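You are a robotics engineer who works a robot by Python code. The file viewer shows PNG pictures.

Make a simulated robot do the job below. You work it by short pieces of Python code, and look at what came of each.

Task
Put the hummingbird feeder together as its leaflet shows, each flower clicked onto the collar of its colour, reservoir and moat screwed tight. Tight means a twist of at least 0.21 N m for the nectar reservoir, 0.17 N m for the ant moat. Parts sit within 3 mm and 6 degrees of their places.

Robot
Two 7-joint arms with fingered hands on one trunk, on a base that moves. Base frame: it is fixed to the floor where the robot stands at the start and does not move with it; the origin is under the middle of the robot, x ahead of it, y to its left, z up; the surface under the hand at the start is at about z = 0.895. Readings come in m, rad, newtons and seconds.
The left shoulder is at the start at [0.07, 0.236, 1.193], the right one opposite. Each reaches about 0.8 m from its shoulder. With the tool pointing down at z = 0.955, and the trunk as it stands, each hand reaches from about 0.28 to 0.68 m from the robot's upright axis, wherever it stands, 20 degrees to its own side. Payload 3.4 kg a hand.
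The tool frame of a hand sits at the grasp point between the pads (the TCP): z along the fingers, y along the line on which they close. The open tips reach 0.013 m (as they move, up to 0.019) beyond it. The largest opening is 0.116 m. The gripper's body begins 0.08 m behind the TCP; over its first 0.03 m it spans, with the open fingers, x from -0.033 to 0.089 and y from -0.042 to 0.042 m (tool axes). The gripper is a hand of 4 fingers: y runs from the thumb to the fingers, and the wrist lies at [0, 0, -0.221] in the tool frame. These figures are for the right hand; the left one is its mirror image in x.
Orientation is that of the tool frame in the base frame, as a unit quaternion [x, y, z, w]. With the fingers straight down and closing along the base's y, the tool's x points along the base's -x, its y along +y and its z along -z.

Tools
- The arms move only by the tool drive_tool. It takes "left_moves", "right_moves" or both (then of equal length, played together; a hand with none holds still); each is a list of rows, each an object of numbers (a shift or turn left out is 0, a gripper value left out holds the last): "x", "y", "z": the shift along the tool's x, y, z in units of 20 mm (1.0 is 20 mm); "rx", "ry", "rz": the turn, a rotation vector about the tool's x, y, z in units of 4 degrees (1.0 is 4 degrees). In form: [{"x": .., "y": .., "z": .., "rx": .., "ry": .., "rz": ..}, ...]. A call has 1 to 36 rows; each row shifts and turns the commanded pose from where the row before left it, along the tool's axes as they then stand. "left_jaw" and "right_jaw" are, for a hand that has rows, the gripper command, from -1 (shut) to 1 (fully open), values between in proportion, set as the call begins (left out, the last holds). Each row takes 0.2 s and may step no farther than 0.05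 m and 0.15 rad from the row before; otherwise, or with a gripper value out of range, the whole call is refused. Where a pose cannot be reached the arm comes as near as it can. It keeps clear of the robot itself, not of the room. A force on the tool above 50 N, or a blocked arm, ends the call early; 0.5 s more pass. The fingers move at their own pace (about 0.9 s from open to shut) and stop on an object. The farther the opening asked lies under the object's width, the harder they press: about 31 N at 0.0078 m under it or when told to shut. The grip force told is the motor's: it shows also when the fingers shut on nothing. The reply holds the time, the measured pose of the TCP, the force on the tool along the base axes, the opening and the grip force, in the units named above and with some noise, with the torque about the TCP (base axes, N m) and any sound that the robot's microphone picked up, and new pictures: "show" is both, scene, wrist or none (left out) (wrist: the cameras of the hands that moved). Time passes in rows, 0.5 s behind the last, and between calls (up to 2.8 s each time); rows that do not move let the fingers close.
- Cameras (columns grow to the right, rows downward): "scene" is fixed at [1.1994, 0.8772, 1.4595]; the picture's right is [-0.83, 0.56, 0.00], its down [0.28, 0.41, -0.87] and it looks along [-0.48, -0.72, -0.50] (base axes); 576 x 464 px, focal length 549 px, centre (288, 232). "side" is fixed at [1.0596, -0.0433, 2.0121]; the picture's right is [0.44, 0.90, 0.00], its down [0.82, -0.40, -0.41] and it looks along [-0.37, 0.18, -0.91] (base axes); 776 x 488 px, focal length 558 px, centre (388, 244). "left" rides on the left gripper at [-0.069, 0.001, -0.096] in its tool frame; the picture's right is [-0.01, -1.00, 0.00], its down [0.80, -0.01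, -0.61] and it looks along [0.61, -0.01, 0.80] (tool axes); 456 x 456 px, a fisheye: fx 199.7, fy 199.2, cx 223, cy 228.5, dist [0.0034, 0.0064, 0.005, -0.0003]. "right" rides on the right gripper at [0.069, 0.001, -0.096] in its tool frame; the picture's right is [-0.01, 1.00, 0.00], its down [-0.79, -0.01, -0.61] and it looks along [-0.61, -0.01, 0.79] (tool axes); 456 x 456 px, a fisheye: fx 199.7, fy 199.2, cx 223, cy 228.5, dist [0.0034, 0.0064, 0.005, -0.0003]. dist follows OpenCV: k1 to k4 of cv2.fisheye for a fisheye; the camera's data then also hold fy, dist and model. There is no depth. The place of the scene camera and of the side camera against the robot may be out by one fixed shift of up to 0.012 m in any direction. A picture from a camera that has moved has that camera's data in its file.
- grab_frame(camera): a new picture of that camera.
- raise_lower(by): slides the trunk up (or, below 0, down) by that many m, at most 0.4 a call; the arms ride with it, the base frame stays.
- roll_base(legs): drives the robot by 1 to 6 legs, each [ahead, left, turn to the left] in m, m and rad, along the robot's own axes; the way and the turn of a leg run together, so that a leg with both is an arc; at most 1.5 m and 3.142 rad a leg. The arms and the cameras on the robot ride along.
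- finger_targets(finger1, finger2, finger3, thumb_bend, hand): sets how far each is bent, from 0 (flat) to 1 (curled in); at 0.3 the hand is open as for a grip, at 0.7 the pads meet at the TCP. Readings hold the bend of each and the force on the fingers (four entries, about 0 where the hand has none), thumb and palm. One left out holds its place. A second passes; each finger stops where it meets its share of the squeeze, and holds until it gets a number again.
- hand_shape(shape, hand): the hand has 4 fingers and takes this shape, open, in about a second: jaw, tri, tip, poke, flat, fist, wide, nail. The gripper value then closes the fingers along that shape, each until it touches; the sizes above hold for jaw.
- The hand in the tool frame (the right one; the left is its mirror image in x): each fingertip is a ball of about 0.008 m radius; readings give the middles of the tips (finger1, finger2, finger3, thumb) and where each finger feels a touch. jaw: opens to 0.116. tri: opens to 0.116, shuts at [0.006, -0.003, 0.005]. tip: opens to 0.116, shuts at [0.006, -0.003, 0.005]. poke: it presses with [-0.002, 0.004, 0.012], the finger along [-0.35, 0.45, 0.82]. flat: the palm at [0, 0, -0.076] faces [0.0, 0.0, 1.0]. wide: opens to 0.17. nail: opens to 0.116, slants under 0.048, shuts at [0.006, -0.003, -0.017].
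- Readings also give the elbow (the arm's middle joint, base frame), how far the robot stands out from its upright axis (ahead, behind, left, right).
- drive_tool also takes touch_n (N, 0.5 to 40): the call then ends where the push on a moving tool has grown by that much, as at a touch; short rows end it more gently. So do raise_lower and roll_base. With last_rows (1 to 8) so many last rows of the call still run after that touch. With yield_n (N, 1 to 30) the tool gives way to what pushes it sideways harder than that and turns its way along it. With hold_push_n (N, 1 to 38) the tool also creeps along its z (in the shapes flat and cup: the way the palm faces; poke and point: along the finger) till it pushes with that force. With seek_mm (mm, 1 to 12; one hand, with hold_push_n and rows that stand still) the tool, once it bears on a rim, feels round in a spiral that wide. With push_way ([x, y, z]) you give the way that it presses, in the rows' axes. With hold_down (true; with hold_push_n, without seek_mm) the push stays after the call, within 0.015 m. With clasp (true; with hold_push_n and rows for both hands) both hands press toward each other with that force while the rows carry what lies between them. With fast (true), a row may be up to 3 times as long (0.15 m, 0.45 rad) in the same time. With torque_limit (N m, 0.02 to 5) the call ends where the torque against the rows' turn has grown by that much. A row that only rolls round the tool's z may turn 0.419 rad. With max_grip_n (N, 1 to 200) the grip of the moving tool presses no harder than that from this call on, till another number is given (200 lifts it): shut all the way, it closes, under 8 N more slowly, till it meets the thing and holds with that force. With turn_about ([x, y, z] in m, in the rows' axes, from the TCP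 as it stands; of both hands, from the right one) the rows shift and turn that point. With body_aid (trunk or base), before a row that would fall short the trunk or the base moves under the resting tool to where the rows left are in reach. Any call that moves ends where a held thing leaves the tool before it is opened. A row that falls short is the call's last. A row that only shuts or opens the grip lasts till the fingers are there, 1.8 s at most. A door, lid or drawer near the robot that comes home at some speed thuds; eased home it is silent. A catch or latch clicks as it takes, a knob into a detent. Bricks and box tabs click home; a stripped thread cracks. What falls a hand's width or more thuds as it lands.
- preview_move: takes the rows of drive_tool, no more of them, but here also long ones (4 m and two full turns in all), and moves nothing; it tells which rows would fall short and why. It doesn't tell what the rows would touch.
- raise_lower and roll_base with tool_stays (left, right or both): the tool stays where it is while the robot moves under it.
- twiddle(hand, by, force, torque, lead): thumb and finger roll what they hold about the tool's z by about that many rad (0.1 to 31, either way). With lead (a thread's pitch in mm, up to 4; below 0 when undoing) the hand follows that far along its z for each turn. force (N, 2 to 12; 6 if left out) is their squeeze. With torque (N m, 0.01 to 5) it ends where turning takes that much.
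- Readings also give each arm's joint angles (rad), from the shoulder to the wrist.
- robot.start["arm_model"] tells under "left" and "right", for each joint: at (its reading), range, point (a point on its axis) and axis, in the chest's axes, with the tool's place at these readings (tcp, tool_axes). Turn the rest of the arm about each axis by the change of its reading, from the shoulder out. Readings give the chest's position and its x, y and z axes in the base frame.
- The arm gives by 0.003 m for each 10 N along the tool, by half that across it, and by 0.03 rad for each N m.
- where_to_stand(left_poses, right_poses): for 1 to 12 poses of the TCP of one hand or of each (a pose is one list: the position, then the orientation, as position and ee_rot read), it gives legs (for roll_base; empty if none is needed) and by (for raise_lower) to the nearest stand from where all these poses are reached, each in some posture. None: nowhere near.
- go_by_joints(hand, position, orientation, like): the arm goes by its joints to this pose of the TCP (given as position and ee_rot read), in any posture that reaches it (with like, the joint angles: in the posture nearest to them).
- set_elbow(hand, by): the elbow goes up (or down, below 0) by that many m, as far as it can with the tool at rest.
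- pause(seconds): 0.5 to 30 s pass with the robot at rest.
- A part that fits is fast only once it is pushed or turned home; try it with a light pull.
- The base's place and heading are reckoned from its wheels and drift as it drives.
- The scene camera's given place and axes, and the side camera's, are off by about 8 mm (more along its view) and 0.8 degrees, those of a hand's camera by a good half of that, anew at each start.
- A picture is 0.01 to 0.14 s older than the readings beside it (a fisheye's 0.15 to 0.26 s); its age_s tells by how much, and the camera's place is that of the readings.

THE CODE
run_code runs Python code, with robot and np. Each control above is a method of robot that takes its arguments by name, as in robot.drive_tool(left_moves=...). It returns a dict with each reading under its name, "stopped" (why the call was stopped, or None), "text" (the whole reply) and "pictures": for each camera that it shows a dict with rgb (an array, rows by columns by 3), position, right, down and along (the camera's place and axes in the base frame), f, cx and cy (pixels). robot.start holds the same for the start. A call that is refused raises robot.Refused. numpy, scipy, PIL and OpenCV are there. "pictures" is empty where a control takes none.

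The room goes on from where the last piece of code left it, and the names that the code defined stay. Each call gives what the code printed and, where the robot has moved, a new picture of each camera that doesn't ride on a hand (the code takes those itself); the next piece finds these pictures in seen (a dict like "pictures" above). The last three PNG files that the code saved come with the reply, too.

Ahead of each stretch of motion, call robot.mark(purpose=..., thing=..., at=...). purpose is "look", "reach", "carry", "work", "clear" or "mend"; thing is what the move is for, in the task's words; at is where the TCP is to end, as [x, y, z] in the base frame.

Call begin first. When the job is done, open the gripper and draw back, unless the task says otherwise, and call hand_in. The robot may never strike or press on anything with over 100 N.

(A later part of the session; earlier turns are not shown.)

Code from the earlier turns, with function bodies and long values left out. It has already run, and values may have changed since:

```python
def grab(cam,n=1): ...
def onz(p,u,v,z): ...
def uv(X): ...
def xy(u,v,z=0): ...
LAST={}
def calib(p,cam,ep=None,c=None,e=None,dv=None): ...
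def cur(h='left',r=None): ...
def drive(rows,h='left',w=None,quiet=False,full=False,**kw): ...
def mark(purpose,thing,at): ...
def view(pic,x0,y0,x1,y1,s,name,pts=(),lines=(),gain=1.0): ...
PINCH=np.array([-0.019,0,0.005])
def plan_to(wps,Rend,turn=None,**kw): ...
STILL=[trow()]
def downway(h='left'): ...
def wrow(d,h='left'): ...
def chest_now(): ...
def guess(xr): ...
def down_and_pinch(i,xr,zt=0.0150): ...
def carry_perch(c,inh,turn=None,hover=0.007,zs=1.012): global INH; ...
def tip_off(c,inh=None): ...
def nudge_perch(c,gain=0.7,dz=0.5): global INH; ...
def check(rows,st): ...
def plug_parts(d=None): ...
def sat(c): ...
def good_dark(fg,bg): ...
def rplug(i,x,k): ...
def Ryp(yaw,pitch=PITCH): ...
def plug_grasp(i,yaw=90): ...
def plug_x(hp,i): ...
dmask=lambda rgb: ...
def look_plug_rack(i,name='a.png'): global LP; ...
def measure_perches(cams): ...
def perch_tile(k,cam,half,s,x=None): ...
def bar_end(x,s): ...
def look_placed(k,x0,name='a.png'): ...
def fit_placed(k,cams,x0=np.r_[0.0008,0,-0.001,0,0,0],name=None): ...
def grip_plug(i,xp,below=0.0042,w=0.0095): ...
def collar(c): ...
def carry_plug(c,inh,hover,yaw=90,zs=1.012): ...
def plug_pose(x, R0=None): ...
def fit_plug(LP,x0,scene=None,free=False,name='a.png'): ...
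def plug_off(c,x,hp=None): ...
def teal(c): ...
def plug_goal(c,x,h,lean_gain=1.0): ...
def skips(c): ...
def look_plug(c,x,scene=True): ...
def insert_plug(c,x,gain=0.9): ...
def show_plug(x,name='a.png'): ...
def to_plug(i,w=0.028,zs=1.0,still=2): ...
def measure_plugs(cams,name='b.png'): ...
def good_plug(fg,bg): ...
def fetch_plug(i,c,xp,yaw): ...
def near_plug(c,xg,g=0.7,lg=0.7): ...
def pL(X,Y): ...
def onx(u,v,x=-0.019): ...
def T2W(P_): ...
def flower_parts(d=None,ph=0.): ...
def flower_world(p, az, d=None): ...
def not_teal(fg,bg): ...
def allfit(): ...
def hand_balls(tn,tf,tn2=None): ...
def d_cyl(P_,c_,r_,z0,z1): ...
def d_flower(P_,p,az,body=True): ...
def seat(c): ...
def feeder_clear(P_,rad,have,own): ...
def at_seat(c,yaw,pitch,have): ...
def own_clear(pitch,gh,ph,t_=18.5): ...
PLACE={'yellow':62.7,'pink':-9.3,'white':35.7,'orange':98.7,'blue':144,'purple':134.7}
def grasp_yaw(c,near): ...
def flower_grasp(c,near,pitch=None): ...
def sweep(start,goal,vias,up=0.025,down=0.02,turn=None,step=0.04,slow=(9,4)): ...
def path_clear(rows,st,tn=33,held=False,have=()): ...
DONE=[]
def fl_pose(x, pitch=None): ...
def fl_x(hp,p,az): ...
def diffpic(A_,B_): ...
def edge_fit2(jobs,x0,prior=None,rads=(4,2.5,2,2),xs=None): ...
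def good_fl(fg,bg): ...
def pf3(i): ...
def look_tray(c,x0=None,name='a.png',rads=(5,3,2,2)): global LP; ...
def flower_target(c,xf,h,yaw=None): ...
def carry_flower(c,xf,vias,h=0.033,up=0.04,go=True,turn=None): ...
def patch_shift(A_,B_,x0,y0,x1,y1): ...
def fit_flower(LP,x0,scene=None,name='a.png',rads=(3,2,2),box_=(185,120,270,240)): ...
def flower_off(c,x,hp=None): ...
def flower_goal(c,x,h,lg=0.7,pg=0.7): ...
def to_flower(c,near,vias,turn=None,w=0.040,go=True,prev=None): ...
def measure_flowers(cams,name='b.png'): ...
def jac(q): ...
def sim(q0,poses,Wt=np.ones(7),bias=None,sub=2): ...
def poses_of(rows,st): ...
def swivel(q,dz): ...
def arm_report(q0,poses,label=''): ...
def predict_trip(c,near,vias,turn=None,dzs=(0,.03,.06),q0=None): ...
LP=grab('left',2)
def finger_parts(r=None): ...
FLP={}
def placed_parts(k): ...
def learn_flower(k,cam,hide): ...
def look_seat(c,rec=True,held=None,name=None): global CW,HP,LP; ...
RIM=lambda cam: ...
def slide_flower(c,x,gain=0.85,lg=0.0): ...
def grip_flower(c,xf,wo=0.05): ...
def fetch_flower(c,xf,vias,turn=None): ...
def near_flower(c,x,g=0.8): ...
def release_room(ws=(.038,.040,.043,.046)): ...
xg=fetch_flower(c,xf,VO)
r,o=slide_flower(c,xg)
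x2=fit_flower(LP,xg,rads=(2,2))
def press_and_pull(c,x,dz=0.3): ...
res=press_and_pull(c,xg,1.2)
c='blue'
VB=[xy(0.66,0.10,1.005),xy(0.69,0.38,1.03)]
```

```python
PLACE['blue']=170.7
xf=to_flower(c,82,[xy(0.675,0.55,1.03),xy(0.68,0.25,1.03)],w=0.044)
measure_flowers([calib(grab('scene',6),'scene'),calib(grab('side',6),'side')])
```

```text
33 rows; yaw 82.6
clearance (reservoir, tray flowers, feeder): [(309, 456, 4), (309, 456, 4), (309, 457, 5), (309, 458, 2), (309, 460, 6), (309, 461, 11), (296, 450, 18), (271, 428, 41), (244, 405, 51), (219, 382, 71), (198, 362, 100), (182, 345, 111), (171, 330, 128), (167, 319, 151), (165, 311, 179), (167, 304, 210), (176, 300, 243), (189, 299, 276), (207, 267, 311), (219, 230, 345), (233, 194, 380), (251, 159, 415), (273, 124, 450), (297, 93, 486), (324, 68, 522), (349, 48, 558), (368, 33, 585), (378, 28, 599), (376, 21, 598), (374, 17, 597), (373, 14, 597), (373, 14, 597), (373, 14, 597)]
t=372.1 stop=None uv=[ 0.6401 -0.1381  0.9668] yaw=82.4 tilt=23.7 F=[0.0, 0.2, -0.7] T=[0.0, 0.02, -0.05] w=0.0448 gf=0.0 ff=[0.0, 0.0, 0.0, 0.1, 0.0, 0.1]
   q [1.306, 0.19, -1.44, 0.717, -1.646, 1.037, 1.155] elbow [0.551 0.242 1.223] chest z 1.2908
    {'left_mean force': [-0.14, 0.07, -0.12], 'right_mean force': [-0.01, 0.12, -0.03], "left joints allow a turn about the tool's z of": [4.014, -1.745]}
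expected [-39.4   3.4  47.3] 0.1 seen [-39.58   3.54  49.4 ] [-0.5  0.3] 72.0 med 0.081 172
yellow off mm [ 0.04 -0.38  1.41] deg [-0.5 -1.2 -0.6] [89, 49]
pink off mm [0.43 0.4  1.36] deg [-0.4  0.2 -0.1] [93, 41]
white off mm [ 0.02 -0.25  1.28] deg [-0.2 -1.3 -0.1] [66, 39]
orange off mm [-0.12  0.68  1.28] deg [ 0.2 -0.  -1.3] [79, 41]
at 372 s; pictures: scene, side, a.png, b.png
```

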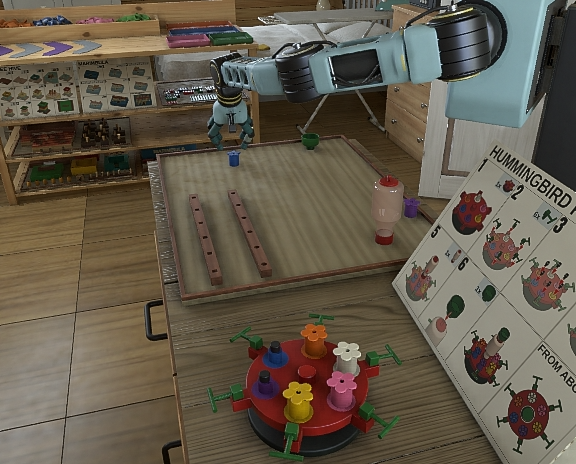

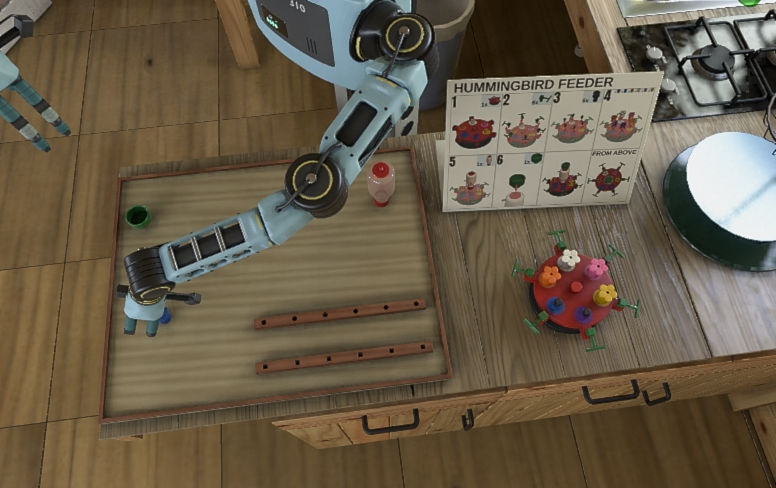

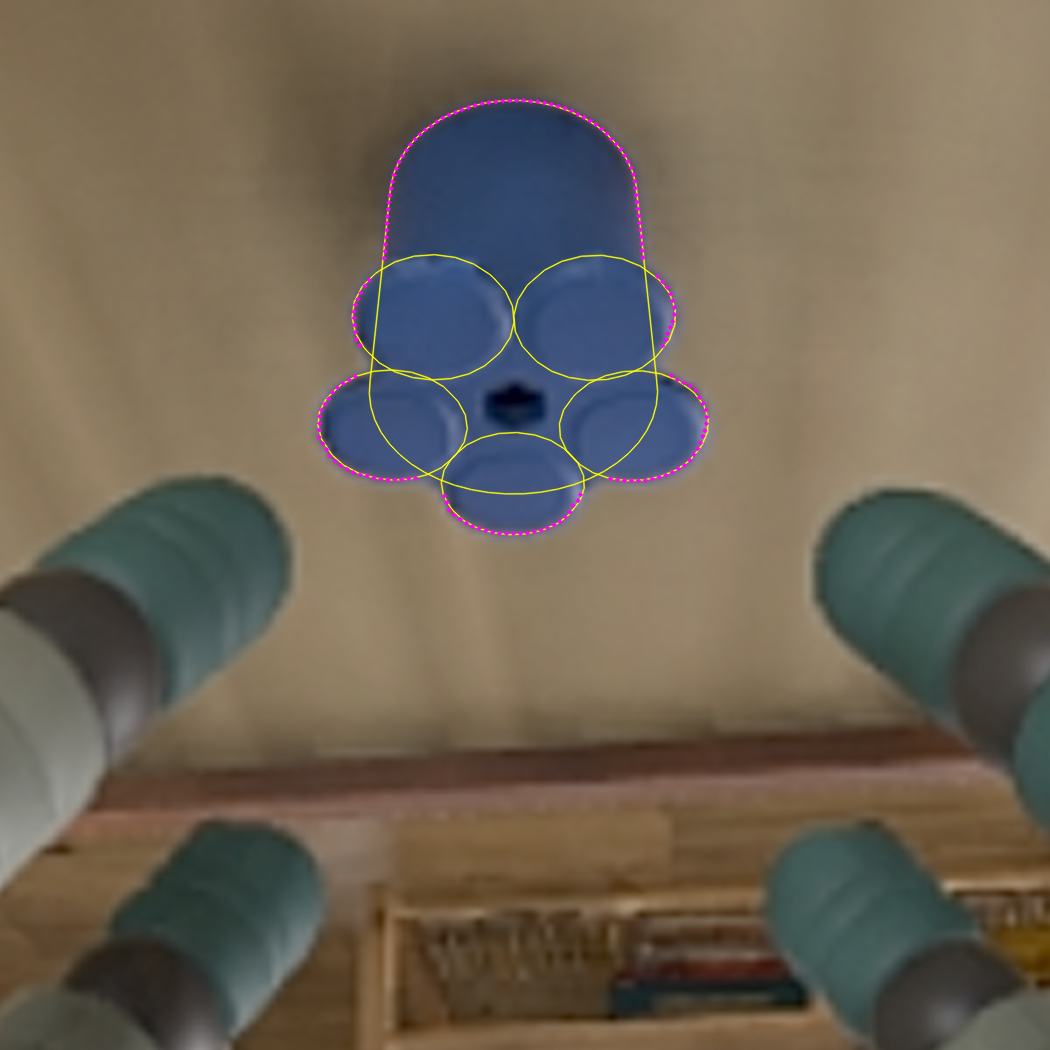

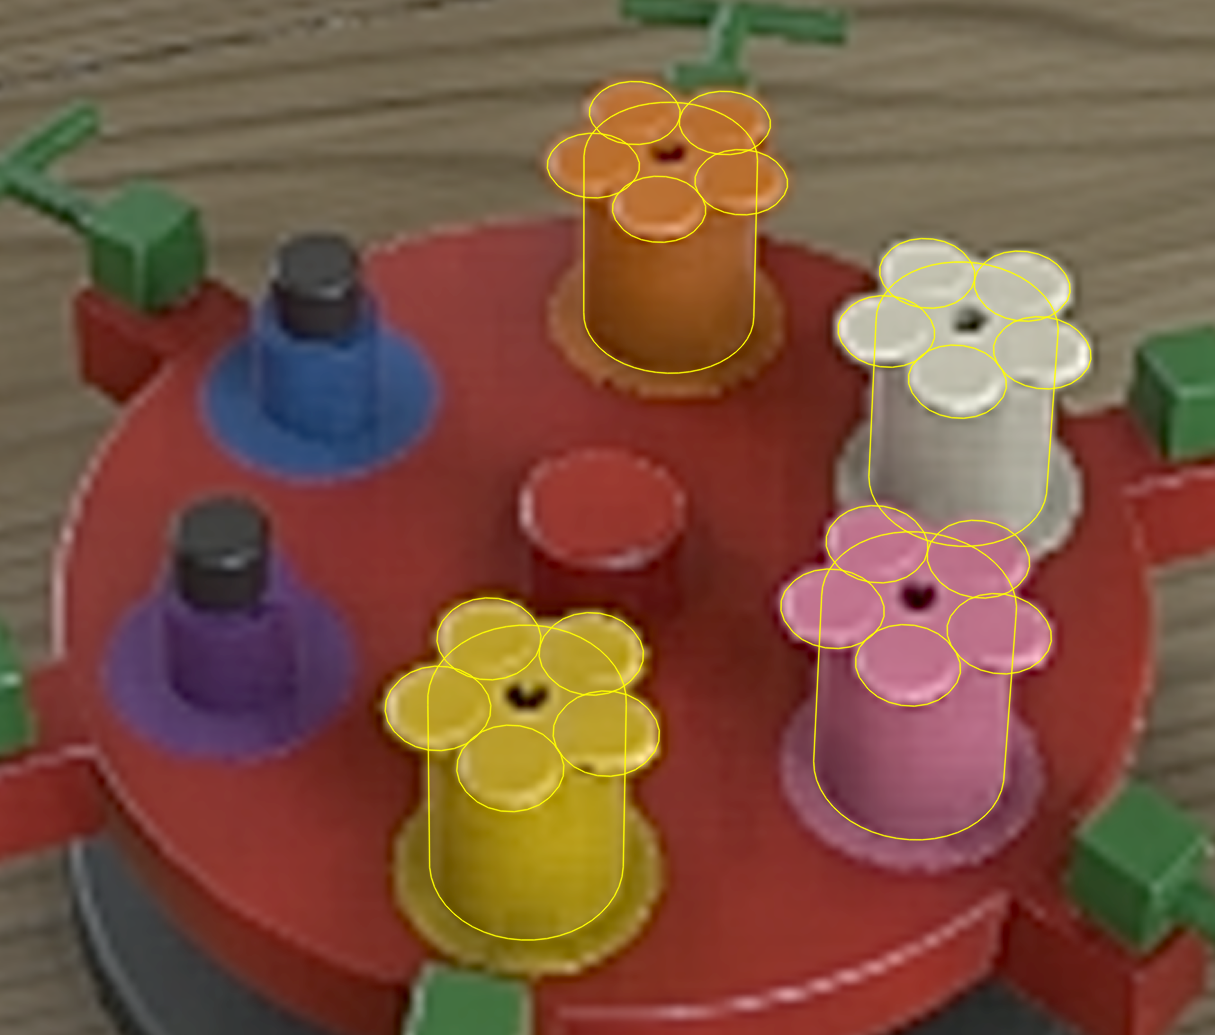

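```python
xg=fetch_flower(c,xf,[xy(0.66,0.10,1.005),xy(0.70,0.38,1.03)])
```

```text
t=373.8 stop=None uv=[ 0.6353 -0.1342  0.9304] yaw=82.4 tilt=23.6 F=[-0.5, 0.2, 0.2] T=[0.0, 0.01, -0.02] w=0.0495 gf=0.0 ff=[0.0, 0.0, 0.0, 0.0, 0.0, 0.0]
   q [1.246, 0.154, -1.445, 0.646, -1.648, 0.976, 1.112] elbow [0.543 0.236 1.206] chest z 1.2908
    {'left_mean force': [0.18, 0.08, -0.16], 'right_mean force': [0.07, -0.14, 0.0], "left joints allow a turn about the tool's z of": [4.014, -1.92]}
expected [-22.7  -2.   16.1] 0.1 seen [-22.99  -0.36  20.28] [-0.1 -5.9] 70.6 med 0.274 181
off [ 1.85 -0.8   2.05]
t=374.6 stop=None uv=[ 0.6372 -0.1378  0.9304] yaw=82.4 tilt=23.6 F=[-0.3, 0.9, -0.2] T=[0.01, -0.01, 0.0] w=0.0359 gf=9.1 ff=[0.0, 0.1, 0.1, 0.2, 0.0, 0.0]
   q [1.248, 0.129, -1.44, 0.599, -1.639, 0.977, 1.086] elbow [0.535 0.233 1.209] chest z 1.2908
    {"left joints allow a turn about the tool's z of": [4.014, -1.92]}
t=375.9 stop=None uv=[ 0.6369 -0.1377  0.9301] yaw=82.4 tilt=23.6 F=[0.6, 0.0, -0.5] T=[-0.01, -0.04, -0.02] w=0.0212 gf=6.6 ff=[0.0, 0.0, 0.0, 0.0, 0.0, 0.1]
   q [1.248, 0.129, -1.44, 0.6, -1.639, 0.976, 1.087] elbow [0.535 0.233 1.209] chest z 1.2908
    {'left_mean force': [-0.11, 0.09, 0.17], 'right_mean force': [0.12, 0.02, -0.12], "left joints allow a turn about the tool's z of": [4.014, -1.92]}
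t=376.9 stop=None uv=[ 0.6368 -0.1378  0.9301] yaw=82.4 tilt=23.7 F=[-0.4, 0.1, 0.7] T=[0.0, 0.03, -0.05] w=0.0124 gf=20.2 ff=[18.7, 0.1, 0.1, 0.1, 18.7, 0.0]
   q [1.248, 0.129, -1.44, 0.602, -1.639, 0.976, 1.087] elbow [0.535 0.233 1.209] chest z 1.2908
    {'left_mean force': [-0.05, 0.06, 0.1], 'left_touch': [[-0.0186, 0.0121, 0.004], None, None, [-0.0184, -0.0124, 0.0039]], 'right_mean force': [-0.12, -0.02, -0.01], "left joints allow a turn about the tool's z of": [4.014, -1.92]}
[[-0.0189, 0.0172, 0.004], [0.0193, 0.0051, 0.0051], [0.0187, -0.0045, 0.0058], [-0.0176, -0.0178, 0.0042]] [0.64, 0.71, 0.71, 0.62]
expected [-24.7  -0.1  14.2] 0.1 seen [-24.07  -0.69  15.08] [0.8 0.6] 71.7 med 0.086 127
30 rows, yaw 170.77331361855576
clearance (reservoir, tray flowers, feeder): [(366, 401, 589), (368, 402, 592), (371, 405, 595), (375, 407, 599), (362, 396, 582), (337, 373, 548), (309, 352, 512), (277, 333, 477), (248, 317, 442), (221, 306, 408), (197, 297, 374), (177, 292, 342), (162, 292, 310), (153, 295, 280), (149, 300, 251), (151, 308, 223), (159, 319, 196), (171, 334, 171), (187, 351, 148), (206, 371, 122), (228, 393, 92), (253, 418, 65), (278, 442, 43), (305, 466, 28), (327, 485, 25), (337, 495, 28), (335, 492, 22), (334, 492, 19), (334, 492, 19), (334, 492, 19)]
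 leaflet 0.147 reservoir 0.195 end q [ 1.41  2.41 -1.82  1.77 -1.49  0.79  1.53] elbow [0.371 0.692 1.313] limit margin [1.56 0.14 0.75 0.26 1.03 0.86 0.95]
t=383.8 stop=None uv=[0.7401 0.6645 1.0012] yaw=171.0 tilt=23.2 F=[-0.2, 0.2, -0.8] T=[0.0, 0.0, -0.03] w=0.0125 gf=19.8 ff=[20.1, 0.0, 0.0, 0.0, 20.0, 0.1]
   q [1.395, 2.429, -1.817, 1.775, -1.47, 0.787, 1.52] elbow [0.369 0.687 1.32 ] chest z 1.2915
    {'left_mean force': [-0.11, 0.03, -0.21], 'left_touch': [[-0.0193, 0.0121, 0.004], None, None, [-0.0183, -0.0131, 0.0034]], 'right_mean force': [0.07, -0.21, 0.06], "left joints allow a turn about the tool's z of": [4.538, -3.316]}
seen-read mm [-1.56 -2.1  -0.89] deg [ 0.03 -0.47  0.02] med 0.086 [97, 166, 105]
orange placed at [ 1.25 -0.12  0.09] [-1.9  0.3 -1.3] 230 0.159
flower [-23.78  -1.26  14.77] [1.1 1. ] 71.6 [0. 0. 0.] med 0.133 [123] sd [0.08 0.06 0.13] [0.2 0.3 0.4]
rim from seat (ahead, side, down) mm [ -1.53  -2.32 -31.99] lean deg [ 0.6 -0.2] petal error 0.4
at 384 s; pictures: scene, side, b.png, c.png, a.png
```

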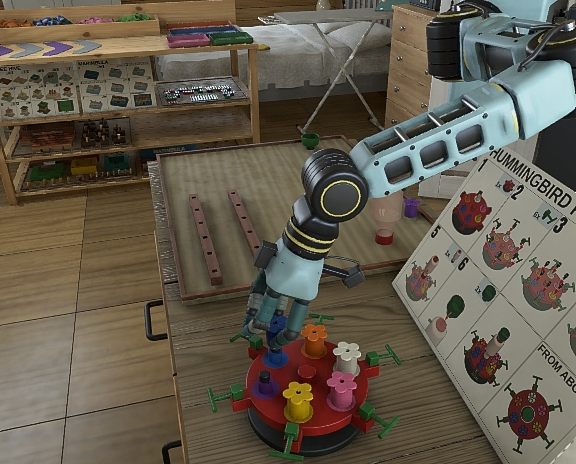

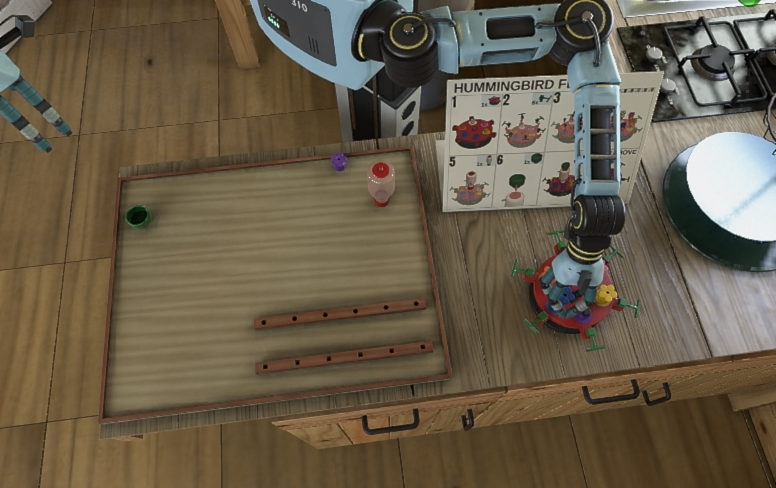

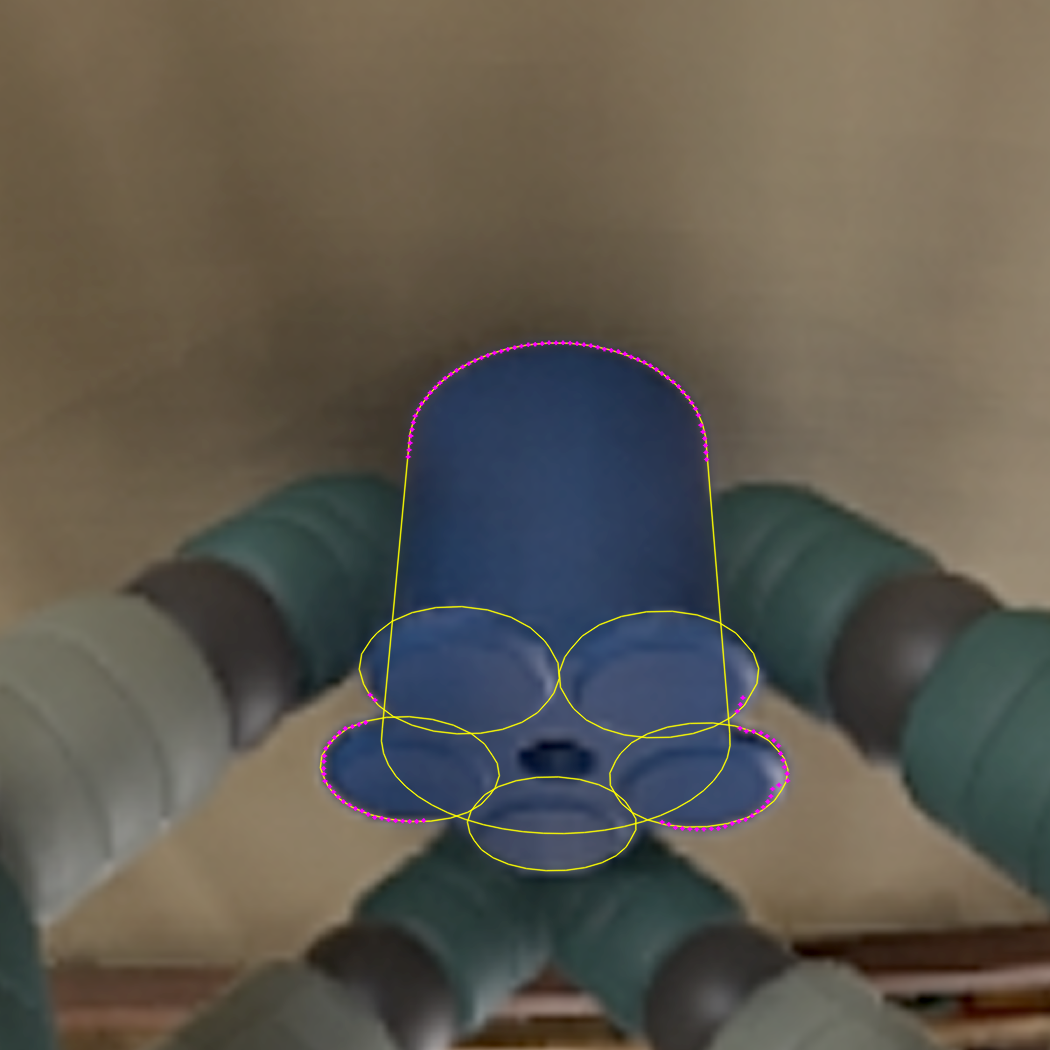

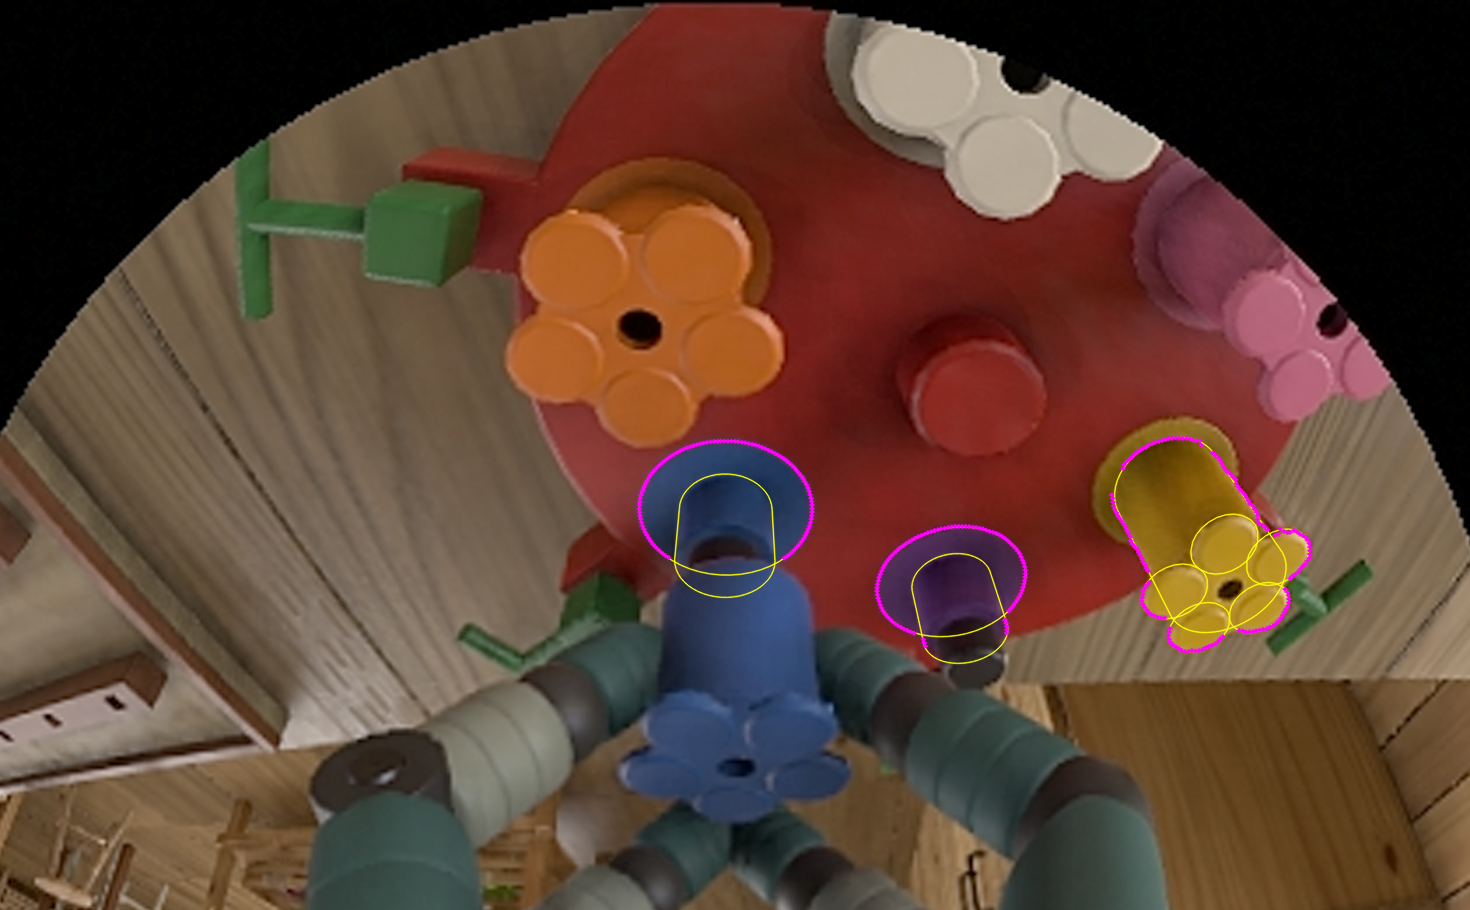

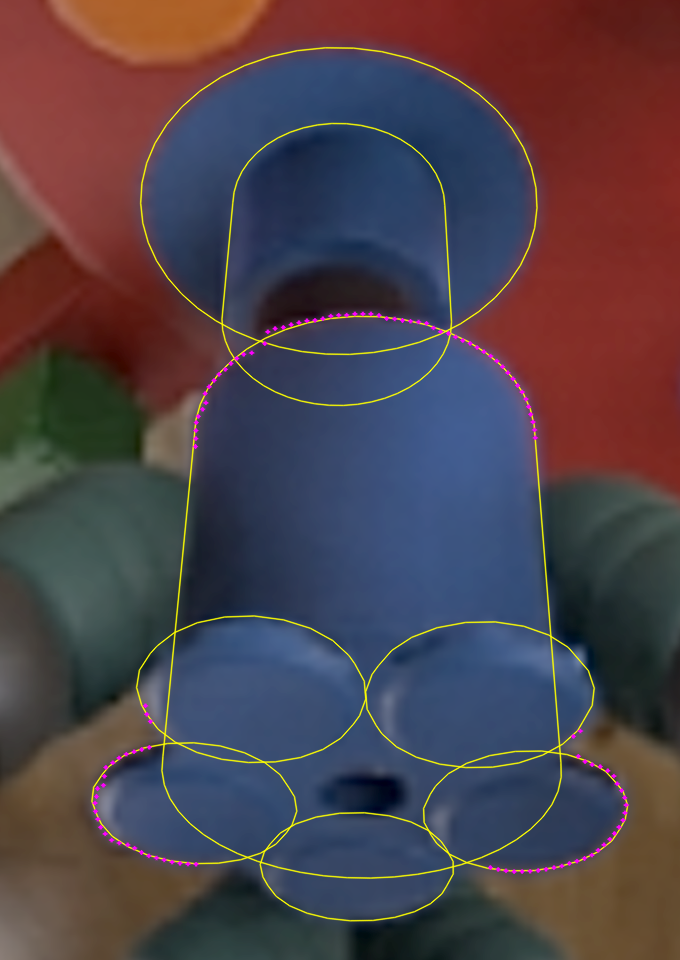

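```python
FLP['orange']=np.r_[0,0,0.001,0,0,np.radians(-1.3)]
look_seat(c,rec=False,held=xg)
o=near_flower(c,xg,g=0.8); x2=fit_flower(LP,xg,rads=(2,2)); o2=flower_off(c,x2)
```

```text
seen-read mm [-1.64 -2.27 -0.68] deg [ 0.1  -0.27  0.1 ] med 0.11 [96, 165, 226, 104]
rim from seat (ahead, side, down) mm [ -1.66  -2.13 -32.25] lean deg [ 0.4 -0.3] petal error 0.4
t=385.4 stop=None uv=[0.7401 0.6615 0.9895] yaw=170.5 tilt=23.0 F=[-0.2, 0.0, -0.1] T=[-0.01, -0.05, 0.0] w=0.0125 gf=19.9 ff=[20.0, 0.0, 0.0, 0.0, 20.0, 0.0]
   q [1.436, 2.41, -1.869, 1.756, -1.496, 0.77, 1.513] elbow [0.373 0.691 1.312] chest z 1.2937
    {'left_mean force': [0.13, 0.35, -0.56], 'left_touch': [[-0.0196, 0.0127, 0.0041], None, None, [-0.0172, -0.0124, 0.0035]], 'right_mean force': [0.1, 0.29, -0.16], "left joints allow a turn about the tool's z of": [4.363, -3.316]}
seen-read mm [-0.57 -2.85 -0.67] deg [ 0.13 -0.35 -0.01] med 0.145 [79, 167, 259, 79]
rim from seat (ahead, side, down) mm [ -0.76   0.82 -19.14] lean deg [ 0.3 -0.2] petal error -0.1
flower [-24.35  -1.05  14.17] [0.7 0.5] 0.2 [0. 0. 0.] med 0.106 [113] sd [0.09 0.05 0.12] [0.2 0.3 0.4]
rim from seat (ahead, side, down) mm [ -1.53   1.02 -19.47] lean deg [-0.3  0.2] petal error -0.8
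at 385 s; pictures: scene, side, b.png, a.png
```

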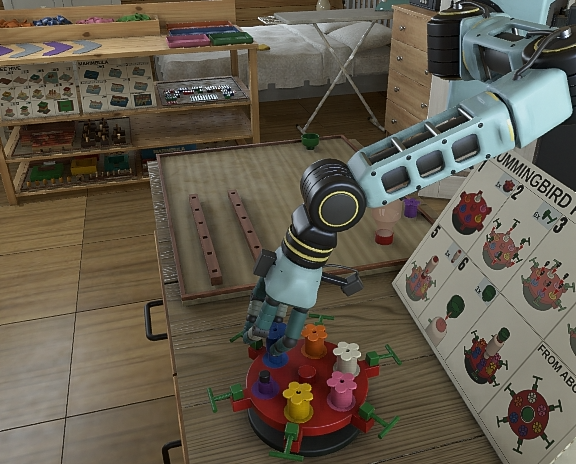

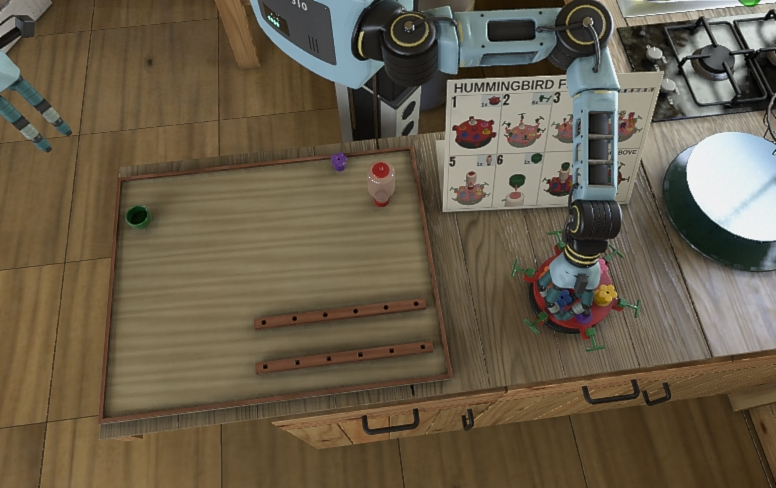

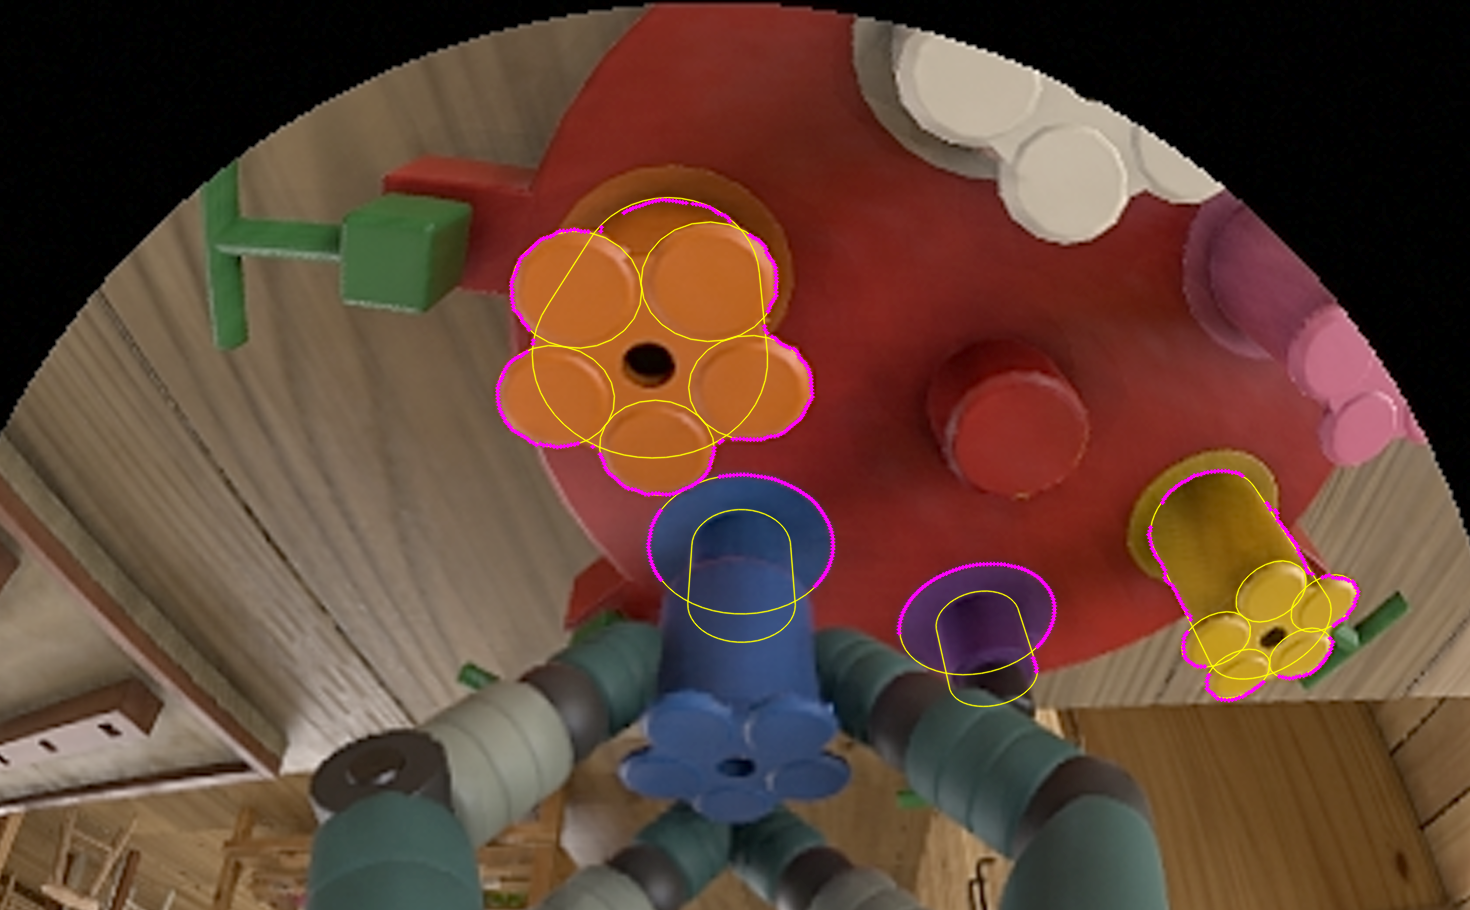

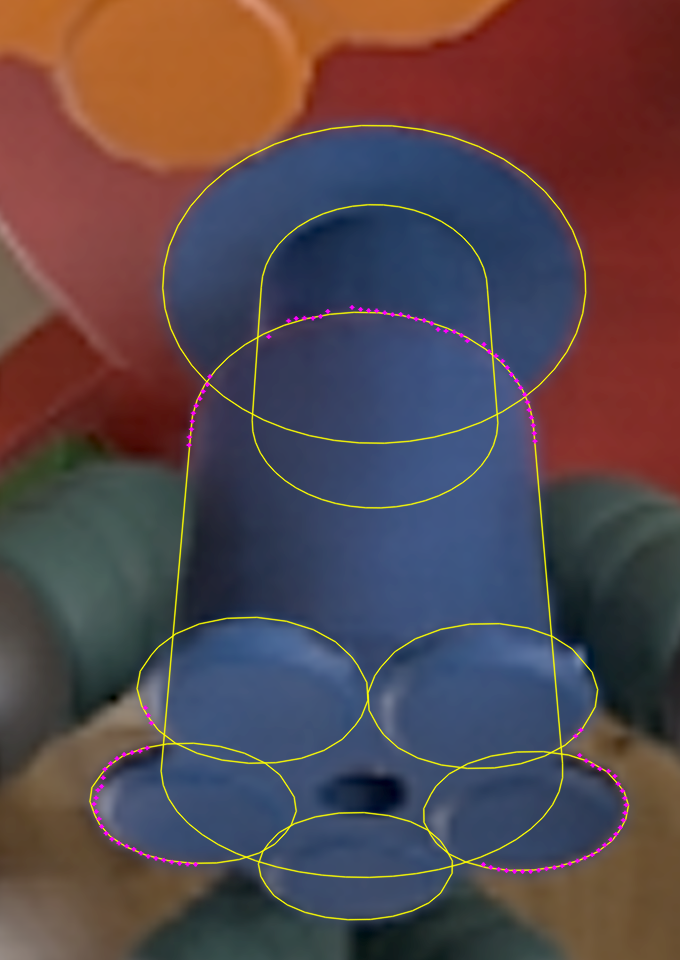

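```python
xg=np.r_[(xg[:3]*.7+x2[:3]*.3),xg[3:]]
def press_and_pull(c,x,dz=0.3):
    F=np.array(LAST['left_contact_force']); mark('work',c+' flower',cur()[0]-[0,0,0.0012+dz/1000])
    r=drive([wrow([F[0]*.15,F[1]*.15,-dz])]+STILL*4,hold_push_n=12,push_way=downway())
    snap='snap' in str(r.get('heard','')); print('snap:',snap)
    if not snap: return False
    F=np.array(r['left_contact_force']); up=F[2]/2.3+1.2
    r=drive([wrow([F[0]*.12,F[1]*.12,up*.45]),wrow([F[0]*.05,F[1]*.05,up*.35]),wrow([0,0,up*.2])]+STILL*2)
    look_seat(c,rec=False,held=x); flower_off(c,x); return r['left_mean force'][2]
r,o=slide_flower(c,xg,gain=0.8)
if o[0][2]>-5 and np.hypot(*o[0][:2])<1.6:
    res=press_and_pull(c,xg,max(0.3,-o[0][2]-2.5)); print(res)
x2=fit_flower(LP,xg,rads=(2,2)); o2=flower_off(c,x2)
release_room()
```

```text
t=388.3 stop=None uv=[0.7418 0.6617 0.9709] yaw=170.4 tilt=23.0 F=[-0.6, -0.3, 0.7] T=[0.03, 0.03, 0.01] w=0.0126 gf=19.6 ff=[19.6, 0.0, 0.0, 0.0, 18.9, 0.0]
   q [1.449, 2.382, -1.922, 1.726, -1.499, 0.728, 1.51] elbow [0.378 0.692 1.306] chest z 1.2937
    {'left_touch': [[-0.0191, 0.0107, 0.0047], None, None, [-0.0178, -0.0145, 0.004]], "left joints allow a turn about the tool's z of": [4.363, -3.316]}
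seen-read mm [-0.93 -3.41 -0.08] deg [-0.02 -0.13  0.  ] med 0.211 [64, 178, 316, 39]
rim from seat (ahead, side, down) mm [ 0.19  0.39 -2.71] lean deg [0.1 0. ] petal error -0.2
t=389.9 stop=None uv=[0.7414 0.6606 0.9687] yaw=170.5 tilt=22.8 F=[-1.5, -0.3, 10.7] T=[0.11, 0.11, 0.05] w=0.0126 gf=19.9 ff=[21.6, 0.0, 0.0, 0.0, 20.8, 0.0]
   q [1.449, 2.37, -1.934, 1.717, -1.501, 0.719, 1.513] elbow [0.383 0.689 1.305] chest z 1.2941
    {'left_mean force': [-1.05, -0.3, 9.39], 'left_touch': [[-0.0179, 0.0105, 0.0042], None, None, [-0.0182, -0.0144, 0.0044]], 'right_mean force': [0.07, -0.05, 0.13], "left joints allow a turn about the tool's z of": [4.363, -3.316], 'heard': 'snap'}
snap: True
t=391.1 stop=None uv=[0.7413 0.6614 0.9709] yaw=170.5 tilt=22.7 F=[-2.5, -0.7, -2.8] T=[0.03, -0.02, 0.05] w=0.0128 gf=19.5 ff=[20.8, 0.0, 0.0, 0.0, 18.9, 0.0]
   q [1.442, 2.379, -1.925, 1.73, -1.501, 0.719, 1.517] elbow [0.382 0.69  1.307] chest z 1.2942
    {'left_mean force': [-2.68, -0.89, -1.04], 'left_touch': [[-0.0181, 0.0116, 0.0038], None, None, [-0.0183, -0.0138, 0.0037]], 'right_mean force': [-0.62, 0.26, 0.19], "left joints allow a turn about the tool's z of": [4.363, -3.316]}
seen-read mm [-1.05 -2.73 -0.73] deg [ 0.04 -0.21 -0.01] med 0.226 [62, 174, 309, 42]
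rim from seat (ahead, side, down) mm [-0.19  0.96 -1.  ] lean deg [-0.  -0.1] petal error -0.2
-1.04
flower [-24.27  -1.82  14.31] [ 1.1 -0.1] 70.2 [0. 0. 0.] med 0.181 [95] sd [0.15 0.09 0.17] [0.3 0.6 0.6]
rim from seat (ahead, side, down) mm [-0.6   0.34 -1.13] lean deg [-1.1 -0.2] petal error 1.1
0.038 own -0.7 others (np.float64(3.6), 'perch')
0.04 own 0.3 others (np.float64(3.6), 'top')
0.043 own 1.7 others (np.float64(3.6), 'perch')
0.046 own 3.2 others (np.float64(3.5), 'perch')
at 391 s; pictures: scene, side, a.png
```

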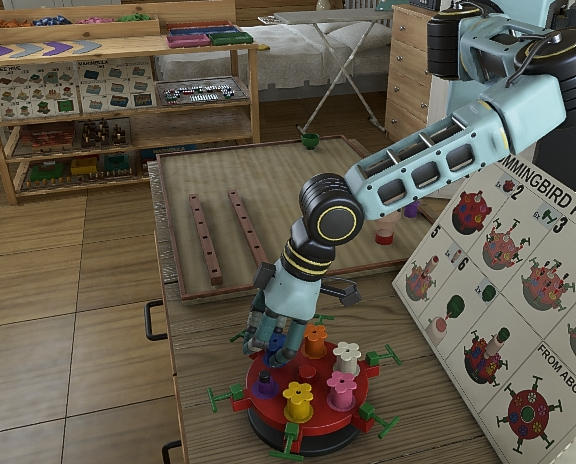

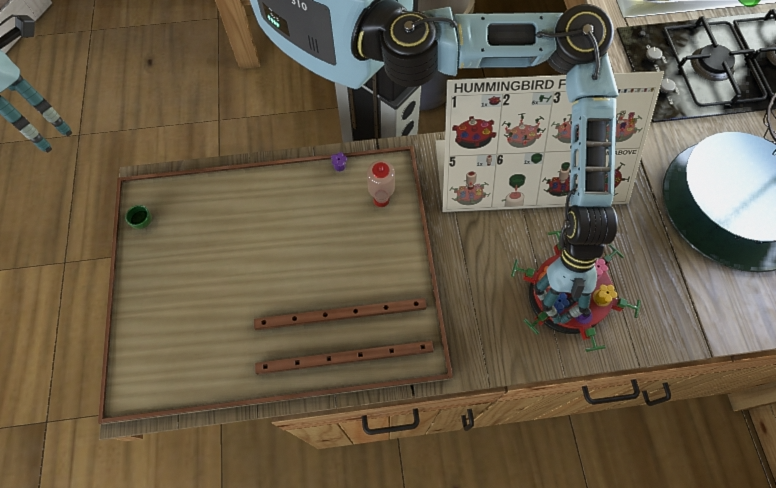

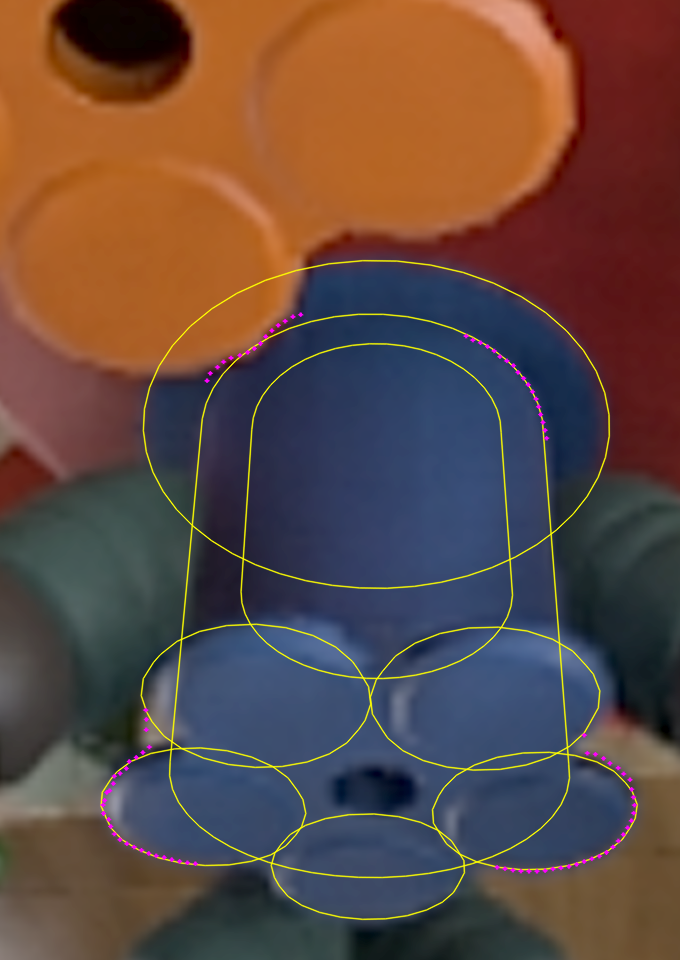

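```python
DONE.append('blue')
def at_seat(c,yaw,pitch,have,gh=0.016):
    R=Ryp(yaw,pitch); p=seat(c)+[0,0,gh]-R.apply(PINCH); res=[]
    for tn,tf in((17.5,12),(29,29)):
        B_=hand_balls(tn,tf); res.append(min(feeder_clear(p+[0,0,dz]+R.apply(B_[:,:3]),B_[:,3],have,c) for dz in(0,.005,.01,.015)))
    return res
for pitch in(24,28,32,36):
    print(pitch,[(yw,[(float(a),b[:2]) for a,b in at_seat('purple',yw,pitch,DONE)]) for yw in(130.7,134.7,138.7,170.7,206.7,242.7)],own_clear(pitch,.015,0))
D=calib(grab('side',3),'side')
print('hob counter edge',[uv(onz(D,*q,0.895)).round(2) for q in((553,2),(612,68))])
print(LAST['stands out'],uv(chest_now()[0]))
```

```text
24 [(130.7, [(7.0, 'pe'), (-0.2, 'bl')]), (134.7, [(8.1, 'pe'), (2.0, 'bl')]), (138.7, [(7.8, 'bl'), (2.2, 'bl')]), (170.7, [(-1.7, 'bl'), (-7.6, 'bl')]), (206.7, [(-0.7, 'ye'), (-8.0, 'ye')]), (242.7, [(4.9, 'pe'), (-6.2, 'ye')])] -0.4
28 [(130.7, [(7.0, 'pe'), (0.6, 'bl')]), (134.7, [(8.1, 'pe'), (2.9, 'bl')]), (138.7, [(8.3, 'to'), (2.4, 'bl')]), (170.7, [(-2.6, 'bl'), (-8.6, 'bl')]), (206.7, [(-1.2, 'ye'), (-8.6, 'ye')]), (242.7, [(4.9, 'pe'), (-5.1, 'ye')])] -0.2
32 [(130.7, [(7.0, 'pe'), (1.7, 'bl')]), (134.7, [(8.1, 'pe'), (3.7, 'bl')]), (138.7, [(8.3, 'to'), (2.6, 'bl')]), (170.7, [(-3.4, 'bl'), (-9.2, 'bl')]), (206.7, [(-1.5, 'ye'), (-8.7, 'ye')]), (242.7, [(4.9, 'pe'), (-3.0, 'ye')])] 0.1
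36 [(130.7, [(7.0, 'pe'), (2.8, 'bl')]), (134.7, [(8.2, 'pe'), (4.0, 'bl')]), (138.7, [(8.2, 'to'), (2.7, 'bl')]), (170.7, [(-4.2, 'bl'), (-9.9, 'bl')]), (206.7, [(-1.7, 'ye'), (-8.7, 'ye')]), (242.7, [(5.0, 'pe'), (-0.9, 'ye')])] 0.4
hob counter edge [array([-0.12,  0.88,  0.9 ]), array([0.12, 0.98, 0.9 ])]
[0.61, 0.263, 0.734, 0.316] [0.1346 0.3044 1.2942]
at 391 s; pictures: none, as the robot has not moved
```

```python
cp,cR=chest_now()
def foot(d,z): return np.array([cp+cR@[a-d,b,0] for a,b in((.27,.3),(-.27,.3),(-.27,-.3),(.27,-.3),(.27,.3))])*[1,1,0]+[0,0,z]
view(D,250,0,700,200,3.4,'a.png',lines=[foot(0.15,0.0),foot(0.15,0.3)],gain=1.8)
Rr=calib(grab('right',2),'right'); view(Rr,0,0,456,456,2.2,'b.png',lines=[np.linspace(a,b,10) for a,b in zip(foot(0.15,0)[:-1],foot(0.15,0)[1:])],gain=1.5)
chest_real=chest_now
def with_chest(d,dz):
    global chest_now
    cp,cR=chest_real(); chest_now=(lambda:(cp-cR[:,0]*d+[0,0,dz],cR)) if (d or dz) else chest_real
FPITCH=30; PLACE['purple']=134.7; c='purple'; d_,dz_=0.15,0.08
with_chest(d_,dz_)
st=(HP[0]-cR[:,0]*d_+[0,0,dz_],HP[1])
for near,turn,vias in((90,-80,[xy(0.62,0.50,1.05),xy(0.56,0.27,1.04),xy(0.42,0.20,1.02)]),(-53,-224,[xy(0.62,0.50,1.05),xy(0.56,0.27,1.04),xy(0.42,0.20,1.02)])):
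    g=flower_grasp(c,near); hv=(g[0]+[0,0,0.034],g[1])
    rows=plan_to(vias+[hv[0]+[0,0,.016]],hv[1],turn=turn,start=st); print(near,len(rows)); path_clear(rows,st,tn=30,have=DONE)
    q1=arm_report(LAST['left_joint angles'],poses_of(rows,st)+[hv],'to purple')
    qs=predict_trip(c,near,[xy(0.42,0.20,1.01),xy(0.57,0.27,1.025),xy(0.70,0.52,1.03)],q0=q1,dzs=(0,),turn=134.7-near)
with_chest(0,0)
```

```text
90 22
clearance (reservoir, tray flowers, feeder): [(357, 509, 54), (327, 482, 54), (294, 453, 53), (262, 423, 56), (231, 395, 59), (200, 367, 69), (171, 340, 75), (143, 314, 95), (119, 291, 124), (100, 271, 154), (86, 252, 184), (79, 234, 216), (72, 216, 242), (52, 193, 265), (31, 165, 286), (17, 138, 309), (9, 112, 332), (8, 90, 355), (11, 65, 365), (21, 42, 364), (30, 31, 361), (31, 28, 360)]
to purple leaflet 0.104 reservoir 0.135 end q [ 1.07  1.02 -1.97  2.34 -2.85  0.89  2.59] elbow [0.503 0.578 1.286] limit margin [1.54 0.22 0.59 0.13 0.01 1.1  0.41]
purple elbow+0 leaflet 0.092 reservoir 0.107 end q [ 1.98  1.68 -2.82  0.9  -0.31  0.7   0.15] elbow [0.439 0.721 1.341] limit margin [ 0.99  0.68 -0.26  0.15 -0.07  1.11  0.37]
-53 30
clearance (reservoir, tray flowers, feeder): [(360, 512, 54), (339, 492, 52), (316, 470, 54), (290, 449, 60), (265, 427, 63), (240, 404, 64), (217, 382, 71), (195, 361, 79), (174, 342, 87), (154, 324, 100), (136, 307, 120), (119, 291, 142), (104, 276, 166), (94, 263, 190), (87, 249, 216), (84, 237, 240), (83, 225, 263), (81, 214, 282), (76, 201, 298), (69, 183, 315), (63, 163, 336), (62, 144, 358), (66, 127, 378), (73, 113, 395), (76, 101, 406), (71, 86, 409), (60, 68, 406), (48, 47, 400), (42, 31, 392), (40, 28, 387)]
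to purple leaflet 0.166 reservoir 0.154 end q [ 1.08  0.58 -1.66  1.71 -1.58  1.55 -0.55] elbow [0.487 0.46  1.258] limit margin [1.55 0.22 0.65 0.48 0.97 0.35 1.41]
purple elbow+0 leaflet 0.155 reservoir 0.129 end q [ 1.35  1.6  -2.38  0.9  -0.04  0.68  0.02] elbow [0.451 0.711 1.352] limit margin [1.62 0.73 0.19 0.78 1.1  0.4  2.28]
at 391 s; pictures: a.png, b.png
```

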